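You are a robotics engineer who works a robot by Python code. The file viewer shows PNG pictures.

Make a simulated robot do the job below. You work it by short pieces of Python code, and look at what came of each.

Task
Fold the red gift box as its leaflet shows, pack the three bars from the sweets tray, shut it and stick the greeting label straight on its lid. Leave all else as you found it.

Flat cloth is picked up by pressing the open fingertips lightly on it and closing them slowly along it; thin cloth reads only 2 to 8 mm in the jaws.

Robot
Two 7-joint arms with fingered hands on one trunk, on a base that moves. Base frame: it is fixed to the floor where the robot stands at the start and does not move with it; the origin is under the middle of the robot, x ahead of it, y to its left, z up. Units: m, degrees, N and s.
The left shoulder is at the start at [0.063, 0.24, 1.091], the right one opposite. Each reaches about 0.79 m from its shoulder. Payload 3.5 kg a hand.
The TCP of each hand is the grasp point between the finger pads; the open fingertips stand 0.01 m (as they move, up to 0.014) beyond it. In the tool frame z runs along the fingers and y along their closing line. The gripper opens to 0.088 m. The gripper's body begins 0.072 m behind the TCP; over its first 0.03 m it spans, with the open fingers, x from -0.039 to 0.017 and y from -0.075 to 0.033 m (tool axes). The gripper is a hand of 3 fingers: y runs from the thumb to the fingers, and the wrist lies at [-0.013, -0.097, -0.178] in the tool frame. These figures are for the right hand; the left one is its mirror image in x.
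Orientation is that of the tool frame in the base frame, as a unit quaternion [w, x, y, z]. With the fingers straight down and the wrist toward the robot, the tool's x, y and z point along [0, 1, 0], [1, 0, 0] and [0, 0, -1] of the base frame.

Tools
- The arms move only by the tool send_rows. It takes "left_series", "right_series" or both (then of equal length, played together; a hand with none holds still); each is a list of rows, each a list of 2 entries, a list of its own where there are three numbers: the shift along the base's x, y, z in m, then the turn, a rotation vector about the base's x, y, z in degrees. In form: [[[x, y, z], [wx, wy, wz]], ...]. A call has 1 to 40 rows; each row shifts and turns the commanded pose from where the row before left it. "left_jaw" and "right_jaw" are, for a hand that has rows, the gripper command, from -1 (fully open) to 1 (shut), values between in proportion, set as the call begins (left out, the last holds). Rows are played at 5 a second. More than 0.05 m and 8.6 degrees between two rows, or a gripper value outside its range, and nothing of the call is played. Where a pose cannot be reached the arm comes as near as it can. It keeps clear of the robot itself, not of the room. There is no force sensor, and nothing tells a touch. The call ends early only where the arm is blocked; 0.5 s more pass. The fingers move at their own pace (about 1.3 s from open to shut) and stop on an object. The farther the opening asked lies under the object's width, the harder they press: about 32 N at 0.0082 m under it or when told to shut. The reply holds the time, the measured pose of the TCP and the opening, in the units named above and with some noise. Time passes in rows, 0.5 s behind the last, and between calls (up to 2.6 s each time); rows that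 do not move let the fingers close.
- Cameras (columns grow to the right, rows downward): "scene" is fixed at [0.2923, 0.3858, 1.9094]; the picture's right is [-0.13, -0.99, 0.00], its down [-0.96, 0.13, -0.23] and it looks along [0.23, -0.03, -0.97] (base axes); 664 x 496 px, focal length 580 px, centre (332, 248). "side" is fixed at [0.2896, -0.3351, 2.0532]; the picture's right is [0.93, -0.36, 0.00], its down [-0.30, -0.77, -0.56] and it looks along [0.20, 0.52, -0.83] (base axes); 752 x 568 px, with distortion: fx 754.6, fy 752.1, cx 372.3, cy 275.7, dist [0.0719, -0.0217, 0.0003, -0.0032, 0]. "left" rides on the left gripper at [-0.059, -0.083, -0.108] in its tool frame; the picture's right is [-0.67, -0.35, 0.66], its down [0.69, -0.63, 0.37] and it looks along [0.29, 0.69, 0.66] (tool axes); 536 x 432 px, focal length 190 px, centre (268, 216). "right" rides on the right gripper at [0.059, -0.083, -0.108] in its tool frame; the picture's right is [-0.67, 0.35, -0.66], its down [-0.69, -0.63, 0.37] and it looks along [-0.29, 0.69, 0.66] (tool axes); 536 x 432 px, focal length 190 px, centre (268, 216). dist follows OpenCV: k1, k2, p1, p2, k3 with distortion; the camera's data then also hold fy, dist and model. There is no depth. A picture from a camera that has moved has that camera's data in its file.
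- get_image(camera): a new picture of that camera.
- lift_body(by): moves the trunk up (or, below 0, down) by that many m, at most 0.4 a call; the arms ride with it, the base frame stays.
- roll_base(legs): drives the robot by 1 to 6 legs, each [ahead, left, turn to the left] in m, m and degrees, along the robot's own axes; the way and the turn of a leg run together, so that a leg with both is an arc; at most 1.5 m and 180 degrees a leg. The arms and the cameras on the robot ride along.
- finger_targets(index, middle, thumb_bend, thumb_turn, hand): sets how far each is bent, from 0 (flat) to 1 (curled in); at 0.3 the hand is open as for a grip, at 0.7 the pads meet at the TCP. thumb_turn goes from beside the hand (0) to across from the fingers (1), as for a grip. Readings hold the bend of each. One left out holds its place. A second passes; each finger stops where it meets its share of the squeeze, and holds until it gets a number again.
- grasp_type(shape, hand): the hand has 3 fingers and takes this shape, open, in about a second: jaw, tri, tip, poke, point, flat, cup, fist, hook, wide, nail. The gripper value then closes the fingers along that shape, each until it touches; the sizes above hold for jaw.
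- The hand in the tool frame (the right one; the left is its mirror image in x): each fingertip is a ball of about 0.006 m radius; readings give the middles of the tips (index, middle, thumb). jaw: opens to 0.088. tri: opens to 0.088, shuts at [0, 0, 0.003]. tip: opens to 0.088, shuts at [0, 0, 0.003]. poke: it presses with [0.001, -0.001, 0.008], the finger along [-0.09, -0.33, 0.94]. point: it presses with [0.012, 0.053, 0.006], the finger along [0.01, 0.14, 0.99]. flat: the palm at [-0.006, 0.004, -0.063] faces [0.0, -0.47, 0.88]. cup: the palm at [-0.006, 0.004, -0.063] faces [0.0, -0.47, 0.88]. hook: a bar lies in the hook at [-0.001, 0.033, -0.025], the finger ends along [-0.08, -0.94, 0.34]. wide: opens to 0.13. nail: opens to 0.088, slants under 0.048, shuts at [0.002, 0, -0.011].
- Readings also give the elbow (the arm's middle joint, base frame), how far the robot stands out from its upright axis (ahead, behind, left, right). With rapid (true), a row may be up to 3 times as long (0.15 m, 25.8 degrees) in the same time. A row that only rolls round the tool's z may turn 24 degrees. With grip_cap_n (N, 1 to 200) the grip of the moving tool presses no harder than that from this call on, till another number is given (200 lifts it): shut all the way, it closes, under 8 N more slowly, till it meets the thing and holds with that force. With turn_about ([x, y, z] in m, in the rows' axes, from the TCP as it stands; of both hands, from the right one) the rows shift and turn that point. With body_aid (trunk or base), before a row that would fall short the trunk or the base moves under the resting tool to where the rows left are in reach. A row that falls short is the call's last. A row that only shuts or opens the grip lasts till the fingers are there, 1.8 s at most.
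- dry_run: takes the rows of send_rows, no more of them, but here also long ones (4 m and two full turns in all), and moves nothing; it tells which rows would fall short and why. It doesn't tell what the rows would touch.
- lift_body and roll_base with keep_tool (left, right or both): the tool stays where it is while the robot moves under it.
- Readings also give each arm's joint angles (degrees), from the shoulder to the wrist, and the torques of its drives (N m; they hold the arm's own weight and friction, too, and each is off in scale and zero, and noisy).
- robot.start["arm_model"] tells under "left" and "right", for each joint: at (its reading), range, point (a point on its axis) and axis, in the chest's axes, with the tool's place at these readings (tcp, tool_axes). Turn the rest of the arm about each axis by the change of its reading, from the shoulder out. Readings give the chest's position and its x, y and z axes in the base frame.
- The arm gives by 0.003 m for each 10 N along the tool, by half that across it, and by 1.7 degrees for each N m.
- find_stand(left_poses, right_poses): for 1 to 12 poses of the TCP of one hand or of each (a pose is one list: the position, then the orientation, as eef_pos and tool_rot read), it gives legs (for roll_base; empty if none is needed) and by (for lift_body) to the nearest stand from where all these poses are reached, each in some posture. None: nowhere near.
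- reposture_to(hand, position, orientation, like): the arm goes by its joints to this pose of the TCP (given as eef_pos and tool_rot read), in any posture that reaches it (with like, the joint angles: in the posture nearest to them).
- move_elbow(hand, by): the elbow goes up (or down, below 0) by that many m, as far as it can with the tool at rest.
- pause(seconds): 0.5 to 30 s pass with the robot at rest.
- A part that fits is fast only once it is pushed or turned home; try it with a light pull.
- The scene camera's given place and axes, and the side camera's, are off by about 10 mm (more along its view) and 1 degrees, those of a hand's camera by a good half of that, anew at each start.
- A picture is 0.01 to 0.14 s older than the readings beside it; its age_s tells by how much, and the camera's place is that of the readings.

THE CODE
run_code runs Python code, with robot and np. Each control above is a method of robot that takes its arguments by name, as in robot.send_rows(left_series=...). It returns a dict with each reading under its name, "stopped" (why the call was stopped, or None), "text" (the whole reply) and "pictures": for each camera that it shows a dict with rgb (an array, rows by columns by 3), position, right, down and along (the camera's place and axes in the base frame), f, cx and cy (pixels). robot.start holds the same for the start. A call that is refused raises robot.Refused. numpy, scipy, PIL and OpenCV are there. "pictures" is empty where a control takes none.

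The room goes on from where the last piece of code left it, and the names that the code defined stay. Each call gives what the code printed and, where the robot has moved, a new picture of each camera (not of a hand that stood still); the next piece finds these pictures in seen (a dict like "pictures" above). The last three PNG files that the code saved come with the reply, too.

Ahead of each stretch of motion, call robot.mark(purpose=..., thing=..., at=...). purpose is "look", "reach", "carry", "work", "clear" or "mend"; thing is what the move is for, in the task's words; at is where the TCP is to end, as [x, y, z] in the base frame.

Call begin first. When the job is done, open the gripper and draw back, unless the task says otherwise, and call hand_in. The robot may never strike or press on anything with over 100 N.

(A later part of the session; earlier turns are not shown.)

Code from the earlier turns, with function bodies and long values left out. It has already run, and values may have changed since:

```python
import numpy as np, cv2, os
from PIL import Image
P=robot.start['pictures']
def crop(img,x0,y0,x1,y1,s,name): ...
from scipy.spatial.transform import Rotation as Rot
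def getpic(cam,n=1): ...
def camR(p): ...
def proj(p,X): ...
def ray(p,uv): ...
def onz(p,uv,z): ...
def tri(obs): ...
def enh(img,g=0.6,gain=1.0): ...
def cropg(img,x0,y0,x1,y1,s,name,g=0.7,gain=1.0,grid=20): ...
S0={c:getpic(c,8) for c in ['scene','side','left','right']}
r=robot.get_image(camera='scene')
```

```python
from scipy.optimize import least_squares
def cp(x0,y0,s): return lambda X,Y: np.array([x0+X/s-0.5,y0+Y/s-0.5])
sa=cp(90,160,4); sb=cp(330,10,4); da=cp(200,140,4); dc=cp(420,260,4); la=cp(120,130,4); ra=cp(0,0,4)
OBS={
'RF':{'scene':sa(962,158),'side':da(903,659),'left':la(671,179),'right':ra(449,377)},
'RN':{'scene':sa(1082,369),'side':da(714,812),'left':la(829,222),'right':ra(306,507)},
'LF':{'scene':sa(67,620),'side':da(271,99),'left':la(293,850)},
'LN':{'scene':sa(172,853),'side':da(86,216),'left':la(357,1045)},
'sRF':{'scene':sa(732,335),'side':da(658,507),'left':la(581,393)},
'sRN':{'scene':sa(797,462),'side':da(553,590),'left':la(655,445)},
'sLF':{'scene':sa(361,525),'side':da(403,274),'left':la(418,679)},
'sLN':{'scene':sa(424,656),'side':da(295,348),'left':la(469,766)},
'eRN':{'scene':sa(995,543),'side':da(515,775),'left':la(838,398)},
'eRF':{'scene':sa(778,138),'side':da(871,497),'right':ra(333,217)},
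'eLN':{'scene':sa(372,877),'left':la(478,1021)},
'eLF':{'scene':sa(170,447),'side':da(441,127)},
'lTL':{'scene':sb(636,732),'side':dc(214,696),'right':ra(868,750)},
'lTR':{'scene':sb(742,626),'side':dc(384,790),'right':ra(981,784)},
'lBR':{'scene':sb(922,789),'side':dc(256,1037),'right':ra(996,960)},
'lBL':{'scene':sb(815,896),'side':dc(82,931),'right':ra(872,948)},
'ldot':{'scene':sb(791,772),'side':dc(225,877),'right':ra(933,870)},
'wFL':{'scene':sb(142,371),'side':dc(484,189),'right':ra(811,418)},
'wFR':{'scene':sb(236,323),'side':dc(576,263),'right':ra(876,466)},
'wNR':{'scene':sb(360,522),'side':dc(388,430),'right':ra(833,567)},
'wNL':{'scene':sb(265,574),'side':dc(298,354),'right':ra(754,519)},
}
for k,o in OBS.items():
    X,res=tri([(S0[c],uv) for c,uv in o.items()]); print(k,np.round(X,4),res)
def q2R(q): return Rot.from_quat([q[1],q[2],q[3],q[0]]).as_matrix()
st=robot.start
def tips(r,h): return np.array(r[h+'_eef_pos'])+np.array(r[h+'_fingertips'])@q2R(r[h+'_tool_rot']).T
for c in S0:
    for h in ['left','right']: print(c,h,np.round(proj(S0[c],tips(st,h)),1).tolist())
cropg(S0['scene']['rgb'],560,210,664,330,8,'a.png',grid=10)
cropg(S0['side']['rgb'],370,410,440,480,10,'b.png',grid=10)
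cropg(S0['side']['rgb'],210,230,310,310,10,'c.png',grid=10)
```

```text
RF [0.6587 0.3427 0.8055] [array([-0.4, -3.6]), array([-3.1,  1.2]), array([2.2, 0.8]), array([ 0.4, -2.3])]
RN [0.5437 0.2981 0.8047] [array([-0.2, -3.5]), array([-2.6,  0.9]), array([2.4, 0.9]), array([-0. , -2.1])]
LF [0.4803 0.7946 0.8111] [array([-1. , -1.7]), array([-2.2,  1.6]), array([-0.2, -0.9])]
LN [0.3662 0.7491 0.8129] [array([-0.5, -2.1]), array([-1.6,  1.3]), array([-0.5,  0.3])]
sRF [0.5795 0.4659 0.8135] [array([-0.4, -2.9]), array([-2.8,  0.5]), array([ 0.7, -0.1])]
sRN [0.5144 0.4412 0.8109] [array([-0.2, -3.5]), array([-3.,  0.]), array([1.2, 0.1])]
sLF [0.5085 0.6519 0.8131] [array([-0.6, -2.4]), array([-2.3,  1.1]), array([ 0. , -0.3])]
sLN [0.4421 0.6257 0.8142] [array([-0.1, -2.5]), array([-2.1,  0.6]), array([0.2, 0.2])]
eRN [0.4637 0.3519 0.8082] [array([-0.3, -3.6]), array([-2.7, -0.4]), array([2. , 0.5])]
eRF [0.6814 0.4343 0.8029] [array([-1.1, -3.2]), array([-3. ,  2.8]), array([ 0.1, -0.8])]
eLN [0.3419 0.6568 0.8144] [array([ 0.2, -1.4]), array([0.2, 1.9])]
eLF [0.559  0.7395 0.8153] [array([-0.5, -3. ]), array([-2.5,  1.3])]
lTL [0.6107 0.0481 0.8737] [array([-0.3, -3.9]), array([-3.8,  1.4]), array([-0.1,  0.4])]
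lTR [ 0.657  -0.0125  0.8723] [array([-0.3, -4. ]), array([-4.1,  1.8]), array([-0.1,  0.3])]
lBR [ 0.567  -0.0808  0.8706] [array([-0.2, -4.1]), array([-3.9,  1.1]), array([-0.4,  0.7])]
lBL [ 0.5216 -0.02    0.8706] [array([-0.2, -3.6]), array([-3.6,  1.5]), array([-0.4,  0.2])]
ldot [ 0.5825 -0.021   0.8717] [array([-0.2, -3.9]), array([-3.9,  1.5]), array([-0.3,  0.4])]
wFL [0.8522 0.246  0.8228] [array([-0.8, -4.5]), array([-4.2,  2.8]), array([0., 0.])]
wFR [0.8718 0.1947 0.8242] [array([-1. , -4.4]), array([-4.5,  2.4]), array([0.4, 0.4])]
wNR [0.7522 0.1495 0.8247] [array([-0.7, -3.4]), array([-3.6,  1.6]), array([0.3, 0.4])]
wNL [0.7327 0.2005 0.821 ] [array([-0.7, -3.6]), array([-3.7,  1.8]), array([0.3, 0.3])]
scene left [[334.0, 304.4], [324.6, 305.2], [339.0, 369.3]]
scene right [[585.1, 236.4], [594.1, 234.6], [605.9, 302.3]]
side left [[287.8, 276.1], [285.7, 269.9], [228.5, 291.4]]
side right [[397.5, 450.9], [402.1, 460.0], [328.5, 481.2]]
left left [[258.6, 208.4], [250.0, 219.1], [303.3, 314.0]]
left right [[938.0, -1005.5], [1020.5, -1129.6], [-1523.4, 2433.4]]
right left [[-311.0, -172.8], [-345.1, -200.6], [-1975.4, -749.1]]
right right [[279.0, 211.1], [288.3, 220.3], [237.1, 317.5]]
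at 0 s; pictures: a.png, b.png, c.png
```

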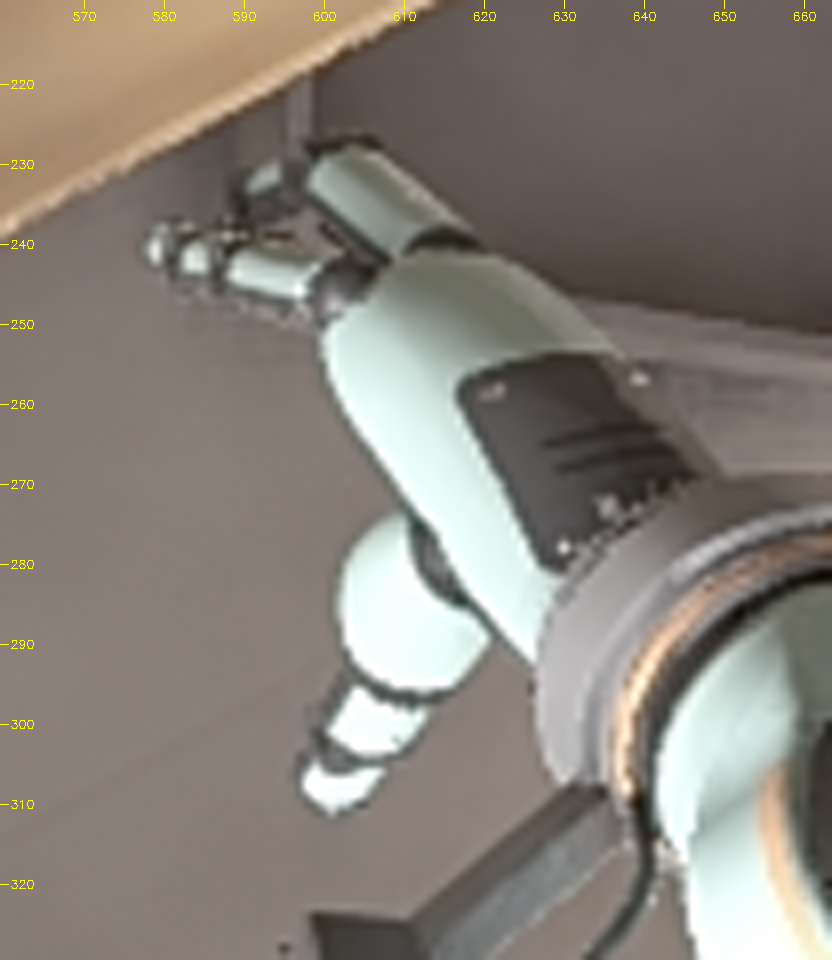

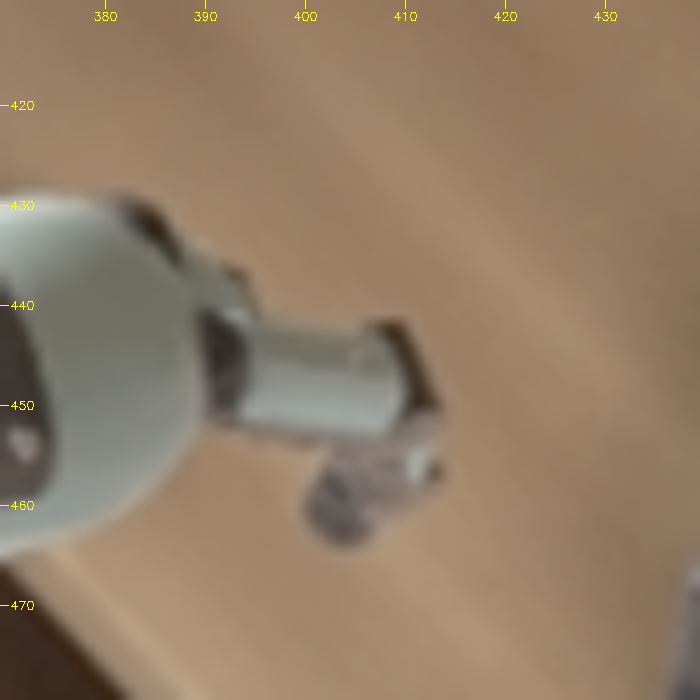

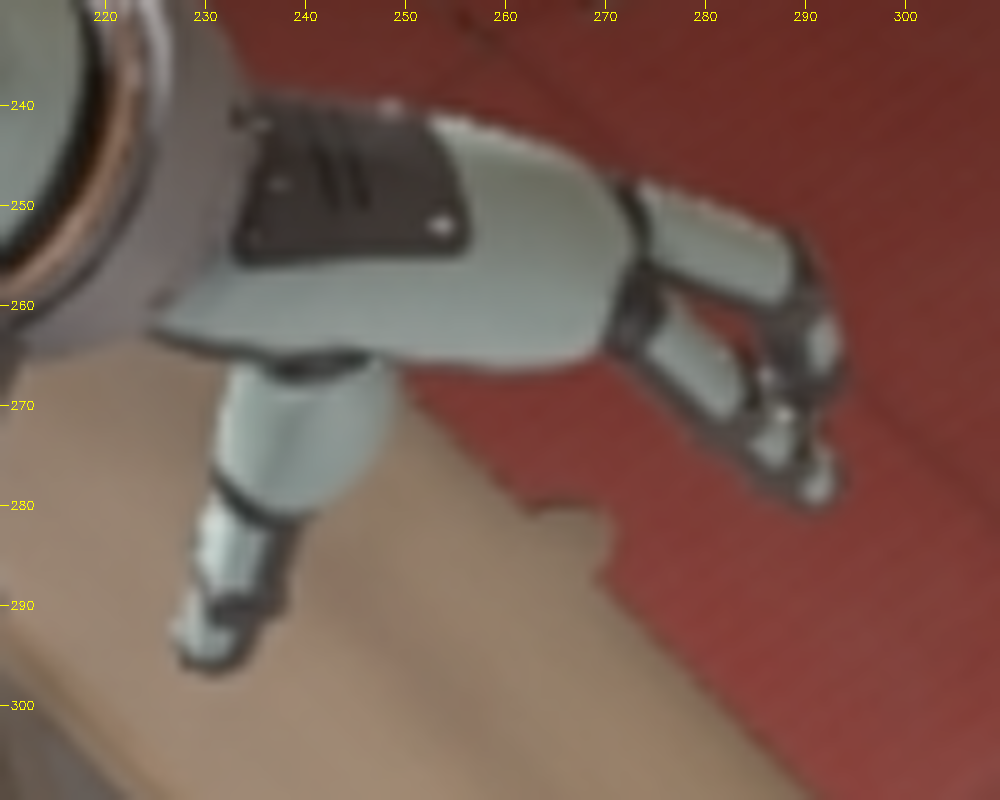

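```python
CAMS=['scene','side','left','right']
CORR={c:np.zeros(6) for c in CAMS}
def fix(p,c,corr=None):
    d=(CORR if corr is None else corr)[c]
    q=dict(p); R=camR(p)
    U,_,Vt=np.linalg.svd(R); R=U@Vt
    q['position']=np.array(p['position'])+R.T@d[:3]
    R2=Rot.from_rotvec(d[3:]).as_matrix()@R
    q['right'],q['down'],q['along']=R2
    return q
tl=tips(st,'left'); tr=tips(st,'right')
KNOWN=[('scene',S0['scene'],tr[0],(581.3,240.7),1.0),('scene',S0['scene'],tr[2],(601.5,307),1.0),
('side',S0['side'],tl[0],(290.3,276.8),1.0),('side',S0['side'],tl[2],(230.7,292.8),1.0),('side',S0['side'],tr[1],(403.5,460.7),1.0),
('left',S0['left'],tl[0],(257.5,205.5),1.5),('left',S0['left'],tl[1],(248,216),1.5),
('right',S0['right'],tr[0],(275.8,212.8),1.5),('right',S0['right'],tr[1],(284,222.3),1.5)]
OB=[(k,c,S0[c],uv) for k,o in OBS.items() for c,uv in o.items()]
PLANE={'blank':['RF','RN','LF','LN','sRF','sRN','sLF','sLN','eRN','eRF','eLN','eLF'],'label':['lTL','lTR','lBR','lBL','ldot'],'w':['wFL','wFR','wNR','wNL']}
def BA(OB,KNOWN,PLANE,zprior={}):
    names=sorted(set(o[0] for o in OB))
    X0=[tri([(fix(p,c),uv) for k2,c,p,uv in OB if k2==k])[0] for k in names]
    x0=np.concatenate([np.concatenate([CORR[c] for c in CAMS]),np.ravel(X0)])
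    idx={k:i for i,k in enumerate(names)}
    def res(x):
        corr={c:x[6*i:6*i+6] for i,c in enumerate(CAMS)}; X=x[24:].reshape(-1,3); r=[]
        cache={}
        def F(p,c):
            if id(p) not in cache: cache[id(p)]=fix(p,c,corr)
            return cache[id(p)]
        for k,c,p,uv in OB: r+=list((proj(F(p,c),X[idx[k]])[0]-uv)/0.4)
        for c,p,Xk,uv,s in KNOWN: r+=list((proj(F(p,c),Xk)[0]-uv)/s)
        for c in CAMS:
            s=1 if c in('scene','side') else 0.55
            r+=list(corr[c][:3]/(s*np.array([.007,.007,.012])))+list(corr[c][3:]/(s*np.radians(0.7)))
        for n,g in PLANE.items():
            z=X[[idx[k] for k in g],2]; r+=list((z-z.mean())/0.0004)
            if n in zprior: r.append((z.mean()-zprior[n][0])/zprior[n][1])
        return np.array(r)
    s=least_squares(res,x0,loss='soft_l1',x_scale=0.01)
    cov=np.linalg.inv(s.jac.T@s.jac); sd=np.sqrt(np.diag(cov))
    return {c:s.x[6*i:6*i+6] for i,c in enumerate(CAMS)},{k:s.x[24+3*i:27+3*i] for k,i in idx.items()},{k:sd[24+3*i:27+3*i] for k,i in idx.items()},s
corr,PT,SD,s=BA(OB,KNOWN,PLANE)
print(s.cost,np.abs(s.fun).max())
for c in CAMS: print(c,np.round(corr[c][:3]*1000,1),np.round(np.degrees(corr[c][3:]),2))
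for k in PT: print(k,np.round(PT[k],4),np.round(SD[k]*1000,1))
CORR.update(corr)
```

```text
21.12408426209798 2.2910154432703678
scene [  3.2  -2.2 -19.6] [-0.3   0.39  0.17]
side [ 0.2 -3.1 -1.4] [ 0.1   0.16 -0.14]
left [ 1.7  2.8 -0.6] [ 0.07 -0.1  -0.33]
right [ 4.1 -2.1 -4.7] [ 0.05  0.02 -0.14]
LF [0.4836 0.8082 0.8027] [2.5 3.6 2.6]
LN [0.3667 0.7627 0.8028] [2.1 3.4 2.6]
RF [0.6627 0.3461 0.8028] [2.4 1.7 2.6]
RN [0.5457 0.3008 0.8027] [1.9 1.4 2.5]
eLF [0.5641 0.7545 0.8028] [2.6 3.4 2.6]
eLN [0.3437 0.669  0.8029] [1.9 3.  2.6]
eRF [0.6859 0.4392 0.8029] [2.6 2.1 2.6]
eRN [0.4651 0.3551 0.8028] [1.7 1.5 2.5]
lBL [ 0.5226 -0.0201  0.8773] [1.8 1.2 2.4]
lBR [ 0.5681 -0.0811  0.8772] [2.  1.4 2.5]
lTL [0.6131 0.0483 0.8774] [2.1 1.1 2.4]
lTR [ 0.6593 -0.0126  0.8774] [2.4 1.3 2.4]
ldot [ 0.5841 -0.0212  0.8773] [2.  1.2 2.4]
sLF [0.5124 0.6632 0.8028] [2.2 2.9 2.6]
sLN [0.4447 0.637  0.8029] [2.  2.7 2.6]
sRF [0.5851 0.4728 0.8029] [2.3 2.  2.6]
sRN [0.5175 0.4468 0.8028] [1.9 1.8 2.5]
wFL [0.8569 0.2482 0.8259] [3.4 1.7 2.8]
wFR [0.8773 0.1966 0.826 ] [3.5 1.7 2.8]
wNL [0.7357 0.2018 0.8258] [2.7 1.4 2.7]
wNR [0.7565 0.1507 0.826 ] [3.  1.4 2.8]
at 0 s; pictures: none, as the robot has not moved
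```

```python
C0=np.mean([PT[k] for k in ['sLF','sLN','sRF','sRN']],0)
d=(PT['LF']+PT['LN']-PT['RF']-PT['RN']); TH=np.arctan2(d[1],d[0])-np.pi/2
print(C0,np.degrees(TH))
# work frame W: origin at blank floor centre at start; a = away from robot (toward wall), b = to the left
WO=np.array([C0[0],C0[1],0]); WR=Rot.from_rotvec([0,0,TH]).as_matrix()
def W2B(p): return np.asarray(p,float)@WR.T+WO
def B2W(p): return (np.asarray(p,float)-WO)@WR
def ortho(p,z,a0,a1,b0,b1,res=0.0005,g=0.7,gain=1.0,grid=0.05,name=None,lines=False):
    A=np.arange(a1,a0,-res); B=np.arange(b1,b0,-res)
    bb,aa=np.meshgrid(B,A)
    X=W2B(np.stack([aa.ravel(),bb.ravel(),np.full(aa.size,z)],1))
    uv=proj(p,X).astype(np.float32)
    dep=(X-p['position'])@np.asarray(p['along']); uv[dep<0.01]=-100
    im=cv2.remap(enh(p['rgb'],g,gain).astype(np.uint8),uv[:,0].reshape(aa.shape),uv[:,1].reshape(aa.shape),cv2.INTER_CUBIC)
    if grid:
        for b in np.arange(np.ceil(b0/grid)*grid,b1,grid):
            x=int(round((b1-b)/res)); cv2.line(im,(x,0),(x,im.shape[0] if lines else 8),(255,255,0),1); cv2.putText(im,'%d'%round(b*1000),(x-12,20),0,0.4,(255,255,0),1)
        for a in np.arange(np.ceil(a0/grid)*grid,a1,grid):
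            y=int(round((a1-a)/res)); cv2.line(im,(0,y),(im.shape[1] if lines else 8,y),(255,255,0),1); cv2.putText(im,'%d'%round(a*1000),(10,y+4),0,0.4,(255,255,0),1)
    if name: Image.fromarray(im).save(name)
    return im
F0={c:fix(S0[c],c) for c in CAMS}
ortho(F0['scene'],0.803,-0.25,0.35,-0.35,0.35,name='a.png')
ortho(F0['right'],0.803,-0.25,0.35,-0.35,0.35,name='b.png')
ortho(F0['scene'],0.80,-0.55,0.45,-1.0,0.4,res=0.001,grid=0.1,name='c.png')
for k in PT: print(k,np.round(B2W(PT[k]),4))
print('robot',B2W([0,0,0]))
```

```text
[0.51493009 0.55494226 0.80284471] 21.187405002610113
LF [0.0623 0.2474 0.8027]
LN [-0.0631  0.2472  0.8028]
RF [ 0.0623 -0.2482  0.8028]
RN [-0.0631 -0.2481  0.8027]
eLF [0.118  0.1683 0.8028]
eLN [-0.1184  0.1682  0.8029]
eRF [ 0.1176 -0.1697  0.8029]
eRN [-0.1187 -0.1683  0.8028]
lBL [-0.2007 -0.5389  0.8773]
lBR [-0.1803 -0.6123  0.8772]
lTL [-0.0916 -0.5079  0.8774]
lTR [-0.0705 -0.5813  0.8774]
ldot [-0.1437 -0.5622  0.8773]
sLF [0.0368 0.1019 0.8028]
sLN [-0.0358  0.1019  0.8029]
sRF [ 0.0357 -0.102   0.8029]
sRN [-0.0367 -0.1018  0.8028]
wFL [ 0.208  -0.4096  0.8259]
wFR [ 0.2084 -0.4651  0.826 ]
wNL [ 0.0782 -0.409   0.8258]
wNR [ 0.0792 -0.4642  0.826 ]
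robot [-0.68068951 -0.33132415  0.        ]
at 0 s; pictures: a.png, b.png, c.png
```

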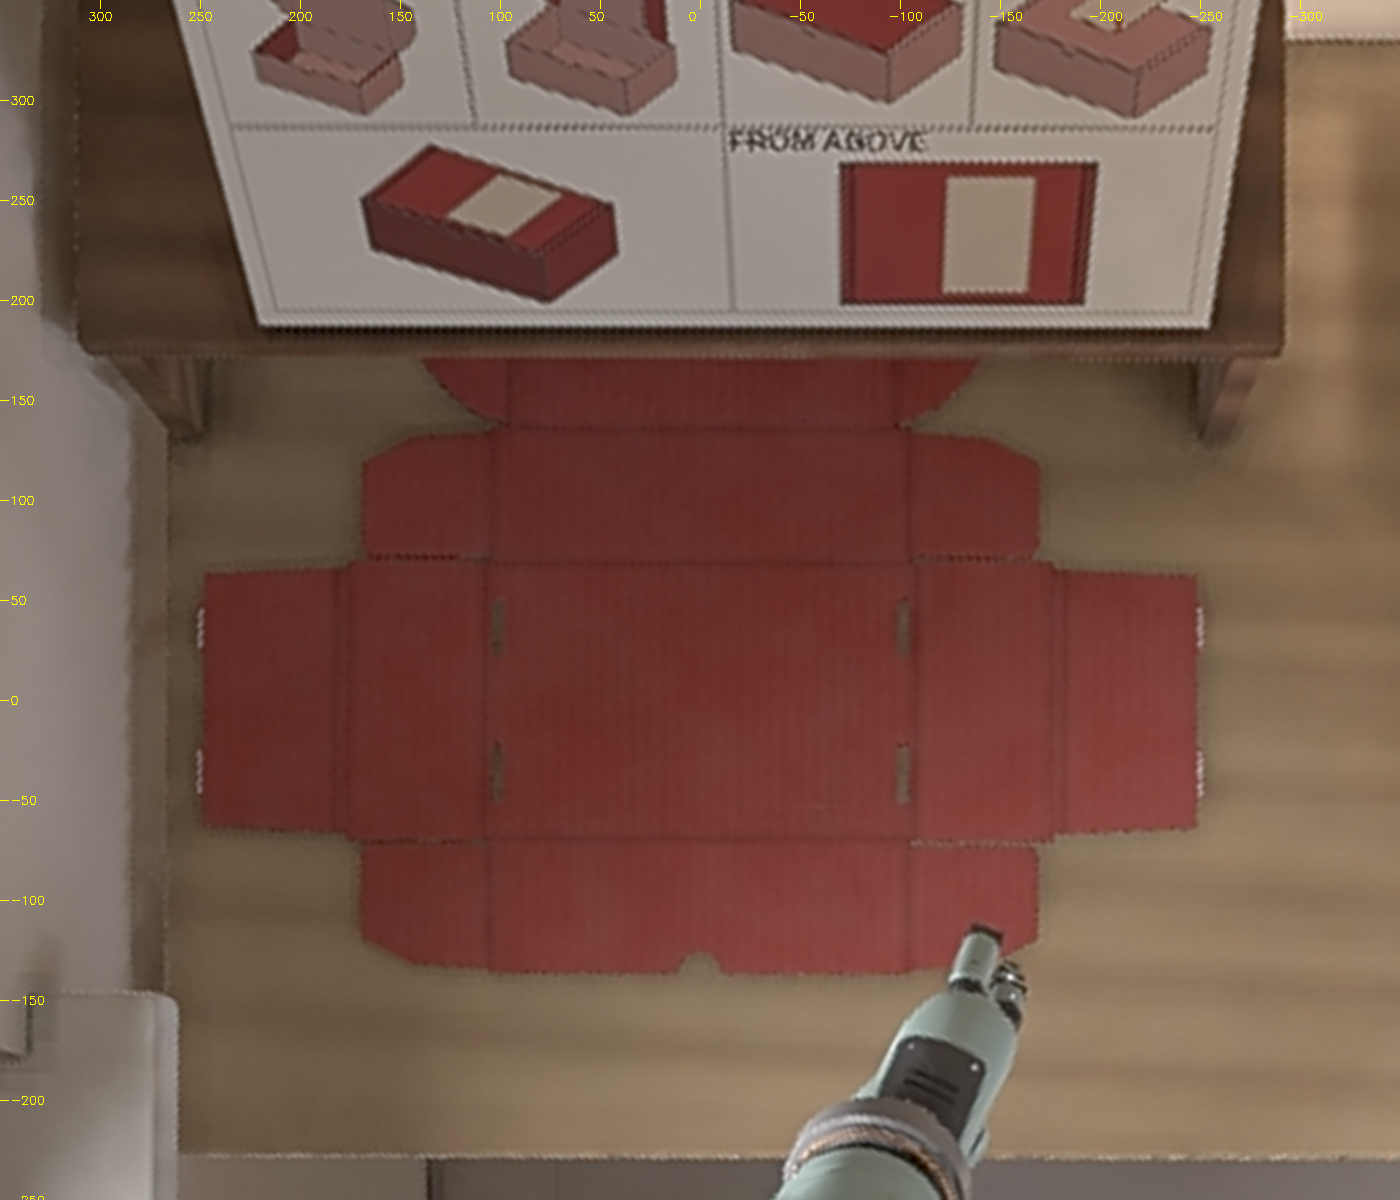

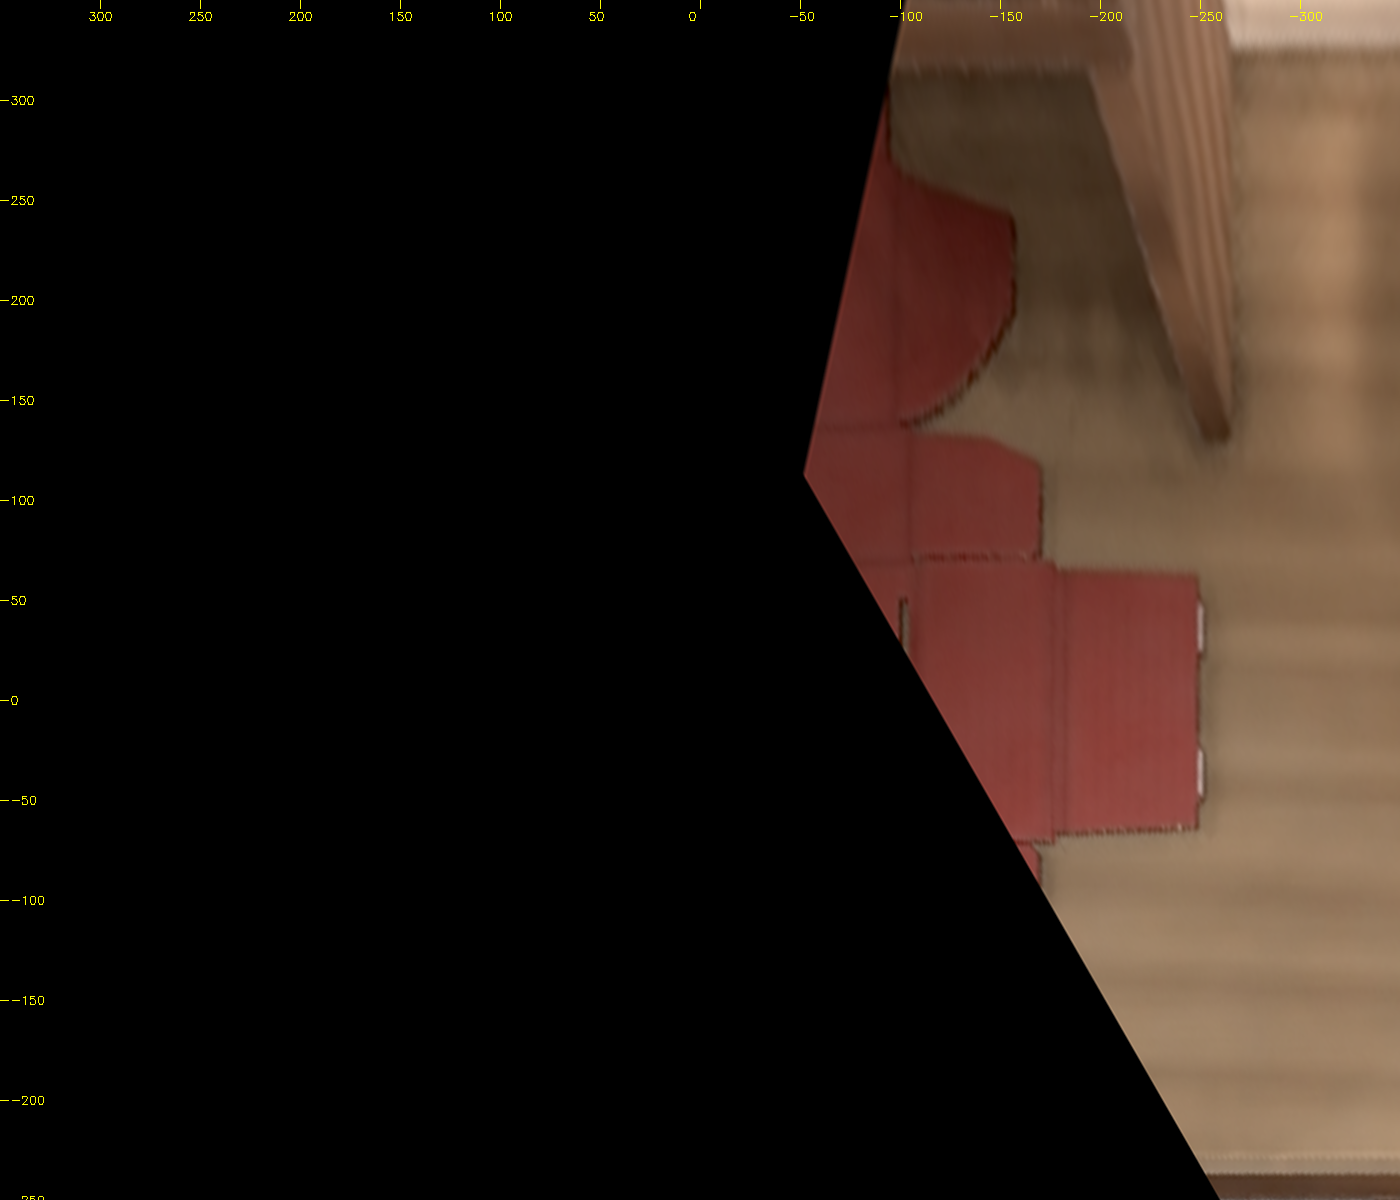

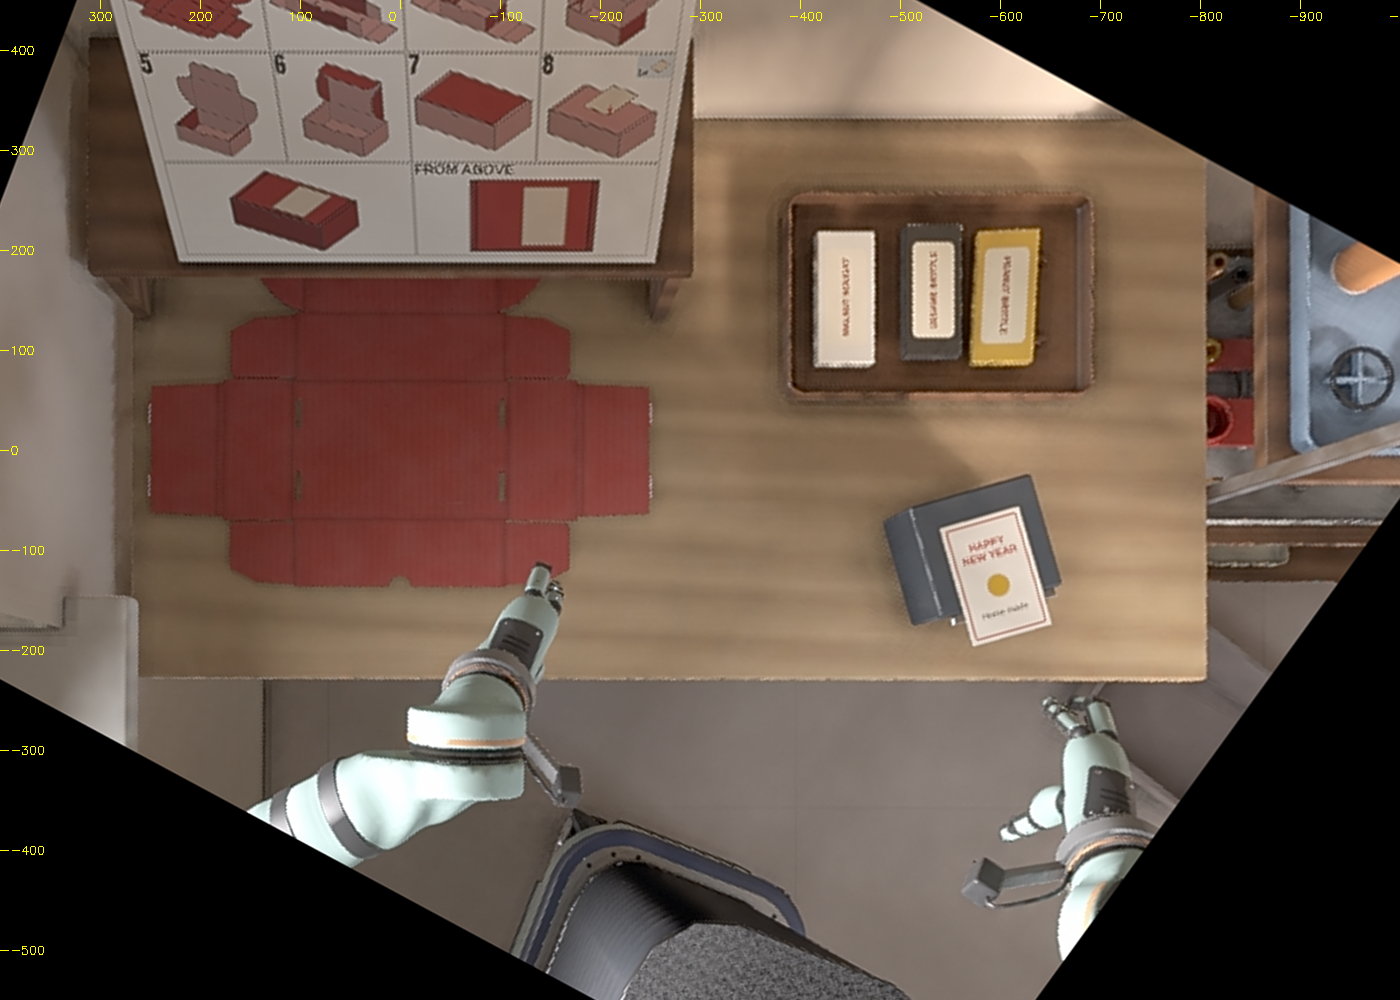

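```python
cropg(S0['side']['rgb'],0,0,752,568,2,'a.png',g=0.6,grid=50)
cropg(S0['scene']['rgb'],0,0,664,496,2,'b.png',g=0.6,grid=50)
cropg(S0['right']['rgb'],0,0,536,432,2.5,'c.png',g=0.6,grid=50)
r=robot.dry_run(left_series=[[[0.05,0,0],[0,0,0]]])
print(r.keys()); print(r['text'])
print([m for m in dir(robot) if not m.startswith('_')])
```

```text
dict_keys(['stopped', 'text', 'every row is in reach', 'left fingertips at the last pose, as now bent (base frame)', 'pictures'])
every row is in reach
left fingertips at the last pose, as now bent (base frame): [[0.462, 0.367, 1.01], [0.463, 0.381, 1.009], [0.363, 0.372, 1.011]]
['Refused', 'start']
at 0 s; pictures: scene, side, a.png, b.png, c.png
```

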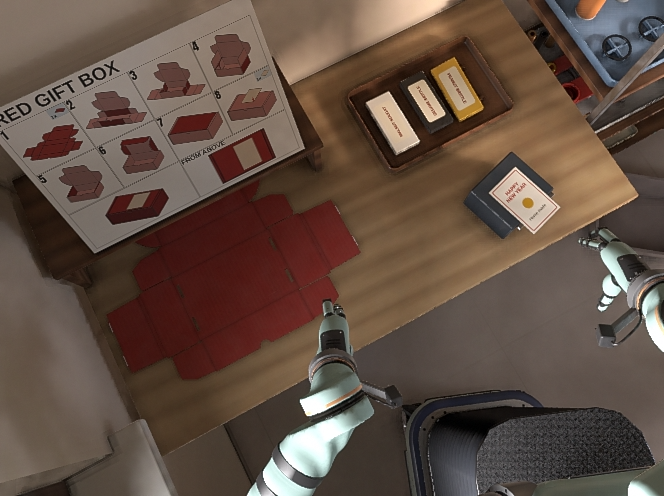

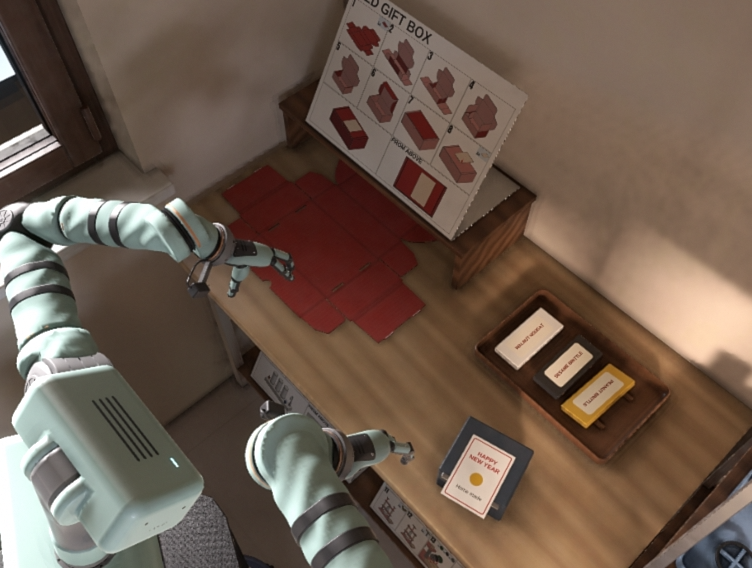

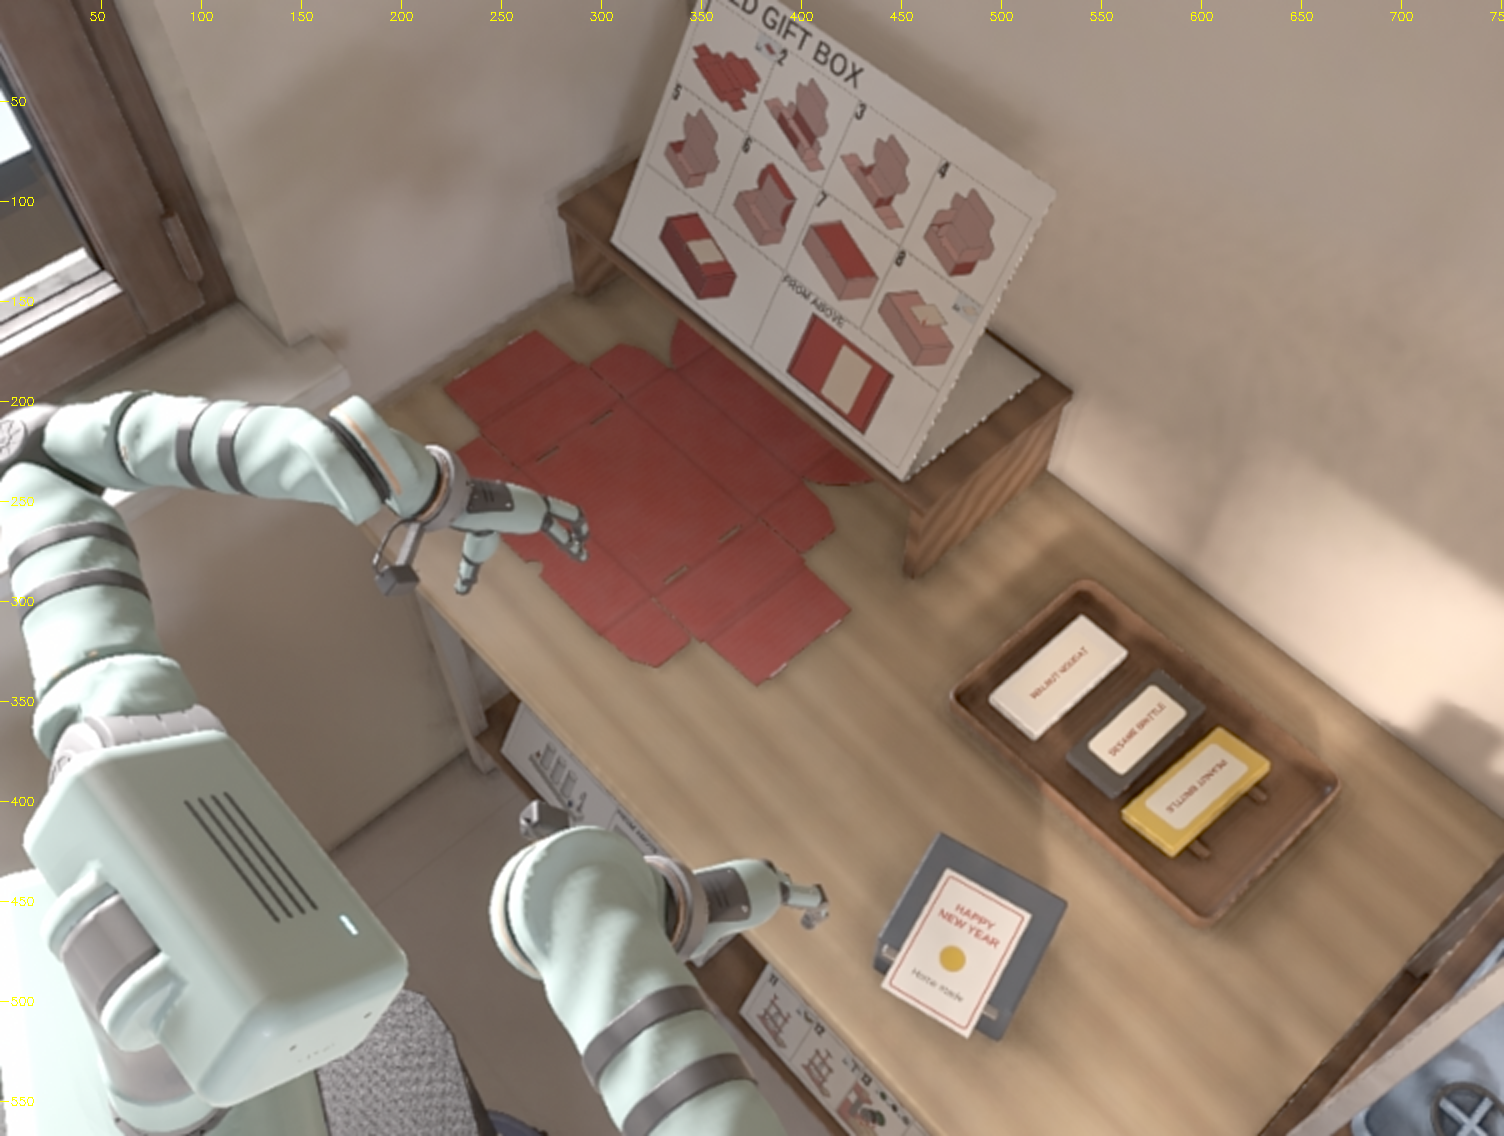

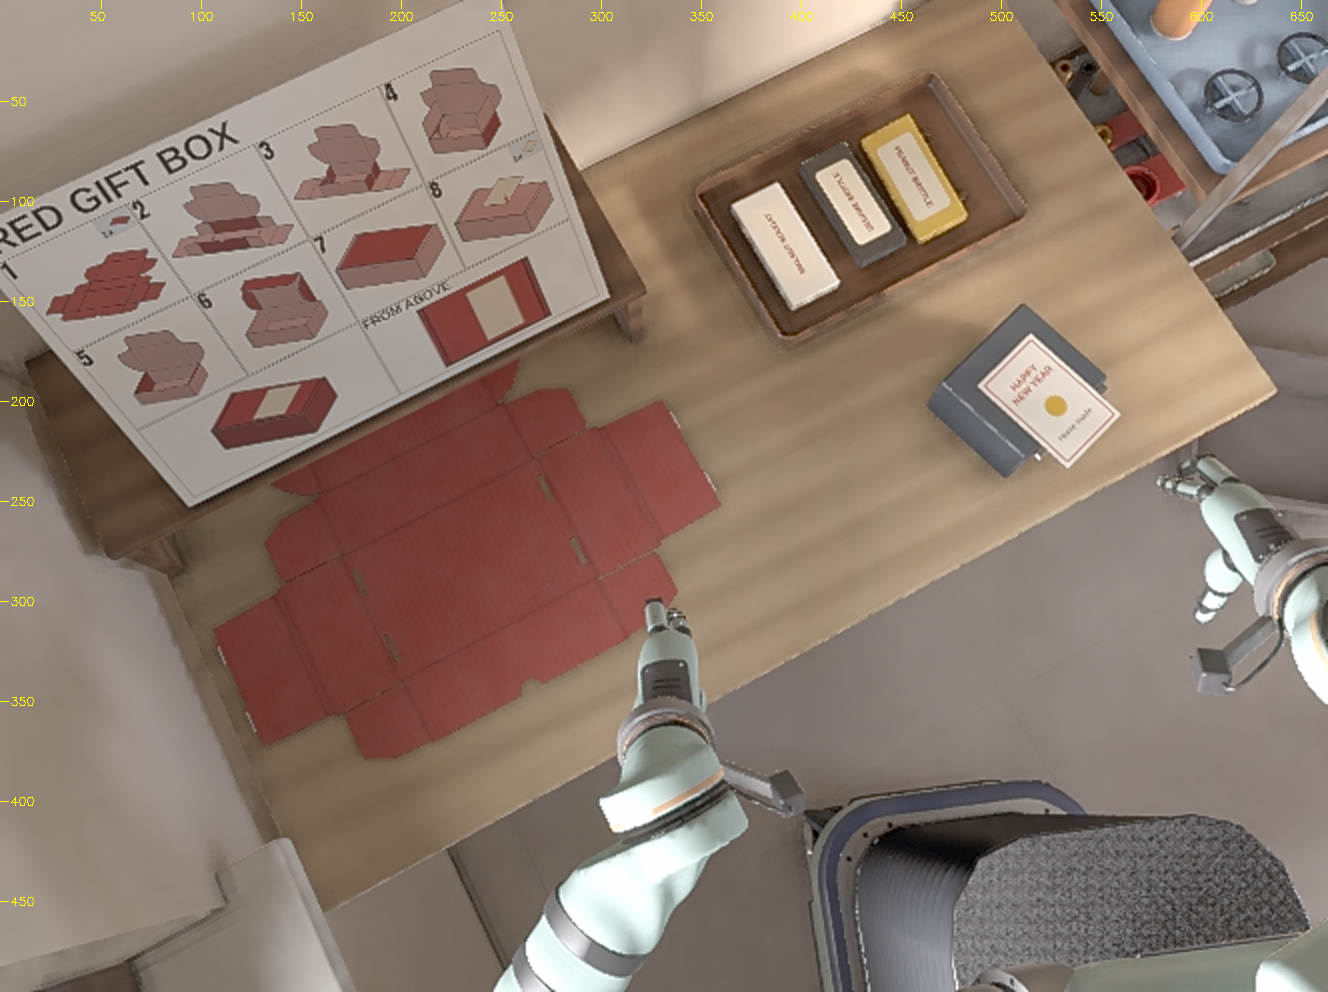

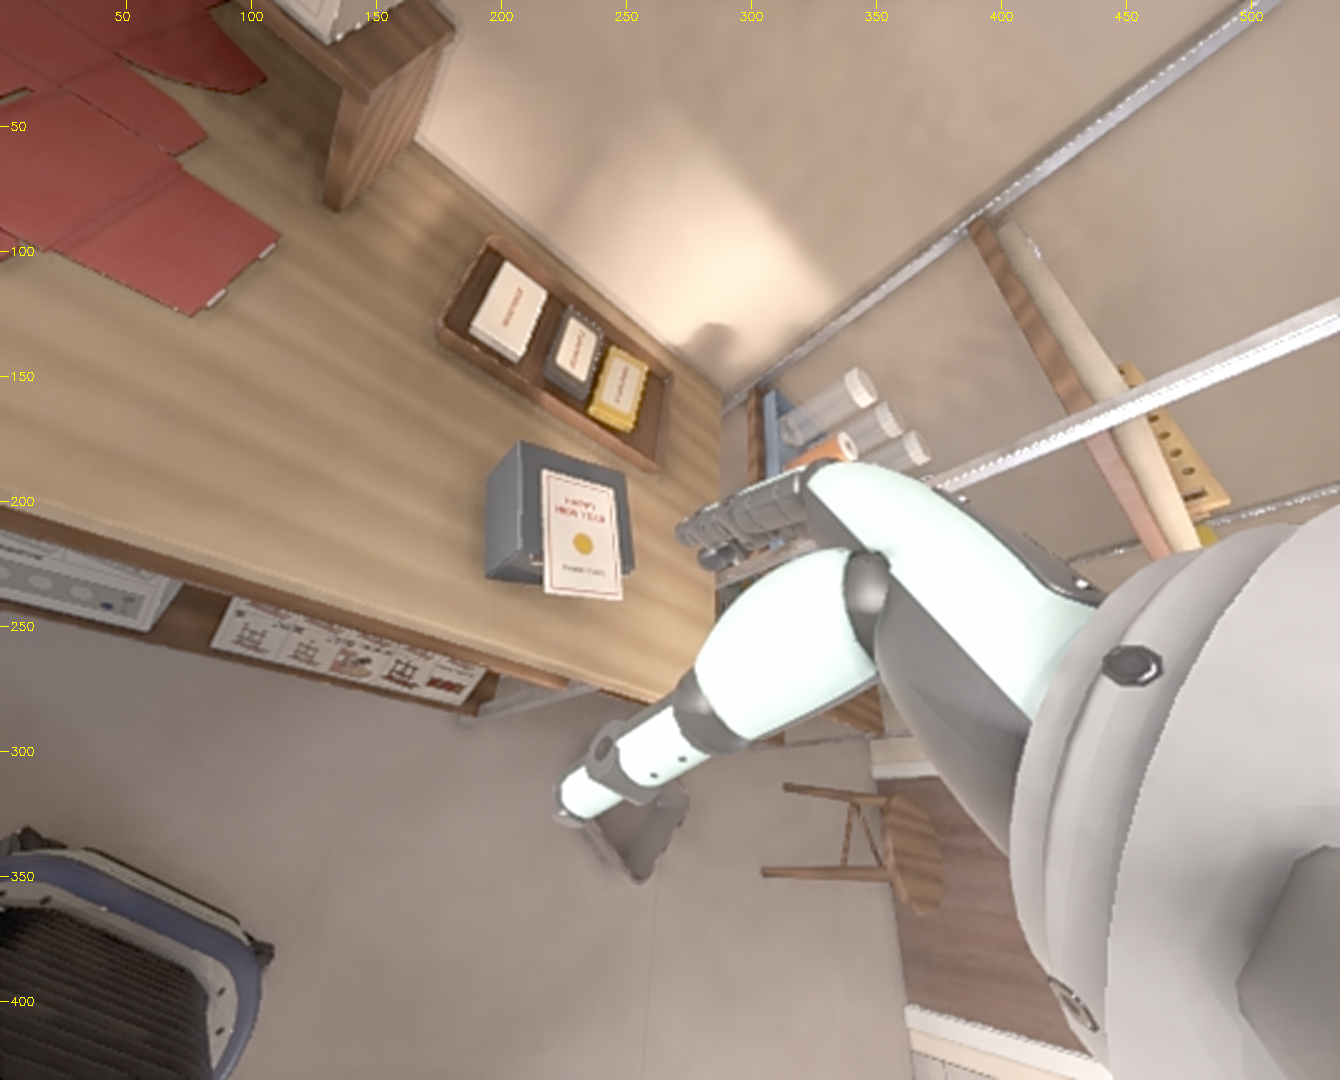

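```python
h=cp(0,0,2); h25=cp(0,0,2.5)
def T(*obs): 
    X,res=tri([(F0[c],uv) for c,uv in obs]); return np.round(B2W(X),4),[r.tolist() for r in res]
print('riser top front R',T(('scene',h(646,294)),('side',h(920,503))))
print('riser top front L',T(('scene',h(107,553)),('side',h(559,207))))
print('riser back R',T(('side',h(1072,392)),('right',h25(455,30))))
LBR=T(('scene',h(609,297)),('side',h(905,479))); print('leaf BR',LBR)
LBL=T(('scene',h(191,507)),('side',h(611,241))); print('leaf BL',LBL)
LTR=T(('scene',h(501,29)),('side',h(1032,218))); print('leaf inner TR',LTR)
print('sill',T(('scene',h(288,840)),('side',h(347,368))))
print('disp FR',T(('scene',sb(727,567)),('side',dc(456,766))))
print('disp FL',T(('scene',sb(568,724)),('side',dc(201,625))))
print('tray NL',T(('scene',sb(245,640)),('side',dc(222,355))))
print('tray FR',T(('scene',sb(545,108)),('side',dc(997,525))))
print('yel NR',T(('scene',sb(615,388)),('side',dc(664,660))))
print('yel FR',T(('scene',sb(498,187)),('side',dc(860,484))))
print('yel FL',T(('scene',sb(402,241)),('side',dc(759,413))))
print('dark FR',T(('scene',sb(372,243)),('side',dc(730,370))))
print('base corner',T(('scene',h(808,812)),('right',h25(28,830))))
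# leaflet rectification
p0=W2B(LBL[0]); p1=W2B(LBR[0]); p2=W2B(LTR[0])
ex=(p1-p0)/np.linalg.norm(p1-p0); ey=(p2-p1)-ex*((p2-p1)@ex); ey/=np.linalg.norm(ey)
print(np.linalg.norm(p1-p0),ey)
def rect(p,x0,x1,y0,y1,res,name):
    xx,yy=np.meshgrid(np.arange(x0,x1,res),np.arange(y1,y0,-res))
    X=p0+xx.reshape(-1,1)*ex+yy.reshape(-1,1)*ey
    uv=proj(p,X).astype(np.float32)
    im=cv2.remap(enh(p['rgb'],0.6).astype(np.uint8),uv[:,0].reshape(xx.shape),uv[:,1].reshape(xx.shape),cv2.INTER_CUBIC)
    Image.fromarray(im).save(name)
rect(F0['scene'],-0.01,0.43,-0.01,0.32,0.00033,'a.png')
rect(F0['side'],-0.01,0.43,-0.01,0.32,0.00033,'b.png')
```

```text
riser top front R (array([ 0.1202, -0.2639,  0.9401]), [[-0.3, -1.4], [-1.2, 0.8]])
riser top front L (array([0.1319, 0.2681, 0.9258]), [[0.2, 1.0], [0.8, -0.4]])
riser back R (array([ 0.3327, -0.2683,  0.9279]), [[0.4, 0.5], [-0.4, -0.6]])
leaf BR (array([ 0.1348, -0.2332,  0.9341]), [[-0.1, -0.7], [-0.6, 0.4]])
leaf BL (array([0.1318, 0.1832, 0.9374]), [[0.0, 0.2], [0.2, -0.1]])
leaf inner TR (array([ 0.266 , -0.2254,  1.1694]), [[0.0, 0.2], [0.1, -0.1]])
sill (array([-0.1659,  0.2223,  0.9383]), [[-0.0, -0.1], [-0.1, 0.0]])
disp FR (array([-0.0403, -0.5935,  0.874 ]), [[-0.0, -0.2], [-0.2, 0.1]])
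disp FL (array([-0.0726, -0.4825,  0.8762]), [[-0.0, -0.2], [-0.2, 0.1]])
tray NL (array([ 0.0552, -0.3843,  0.8175]), [[-0.0, -0.0], [-0.0, 0.0]])
tray FR (array([ 0.2403, -0.6744,  0.8245]), [[-0.0, -0.2], [-0.2, 0.2]])
yel NR (array([ 0.08  , -0.617 ,  0.8309]), [[0.0, 0.1], [0.1, -0.1]])
yel FR (array([ 0.2076, -0.6232,  0.8333]), [[-0.0, -0.1], [-0.1, 0.0]])
yel FL (array([ 0.2116, -0.5695,  0.8183]), [[-0.0, -0.3], [-0.3, 0.2]])
dark FR (array([ 0.2121, -0.5492,  0.8313]), [[-0.0, -0.2], [-0.2, 0.1]])
base corner (array([-0.4157, -0.2396,  0.0678]), [[-0.2, -0.6], [-0.6, 0.7]])
0.41642388260041 [0.45557538 0.17293384 0.87323821]
at 0 s; pictures: a.png, b.png
```

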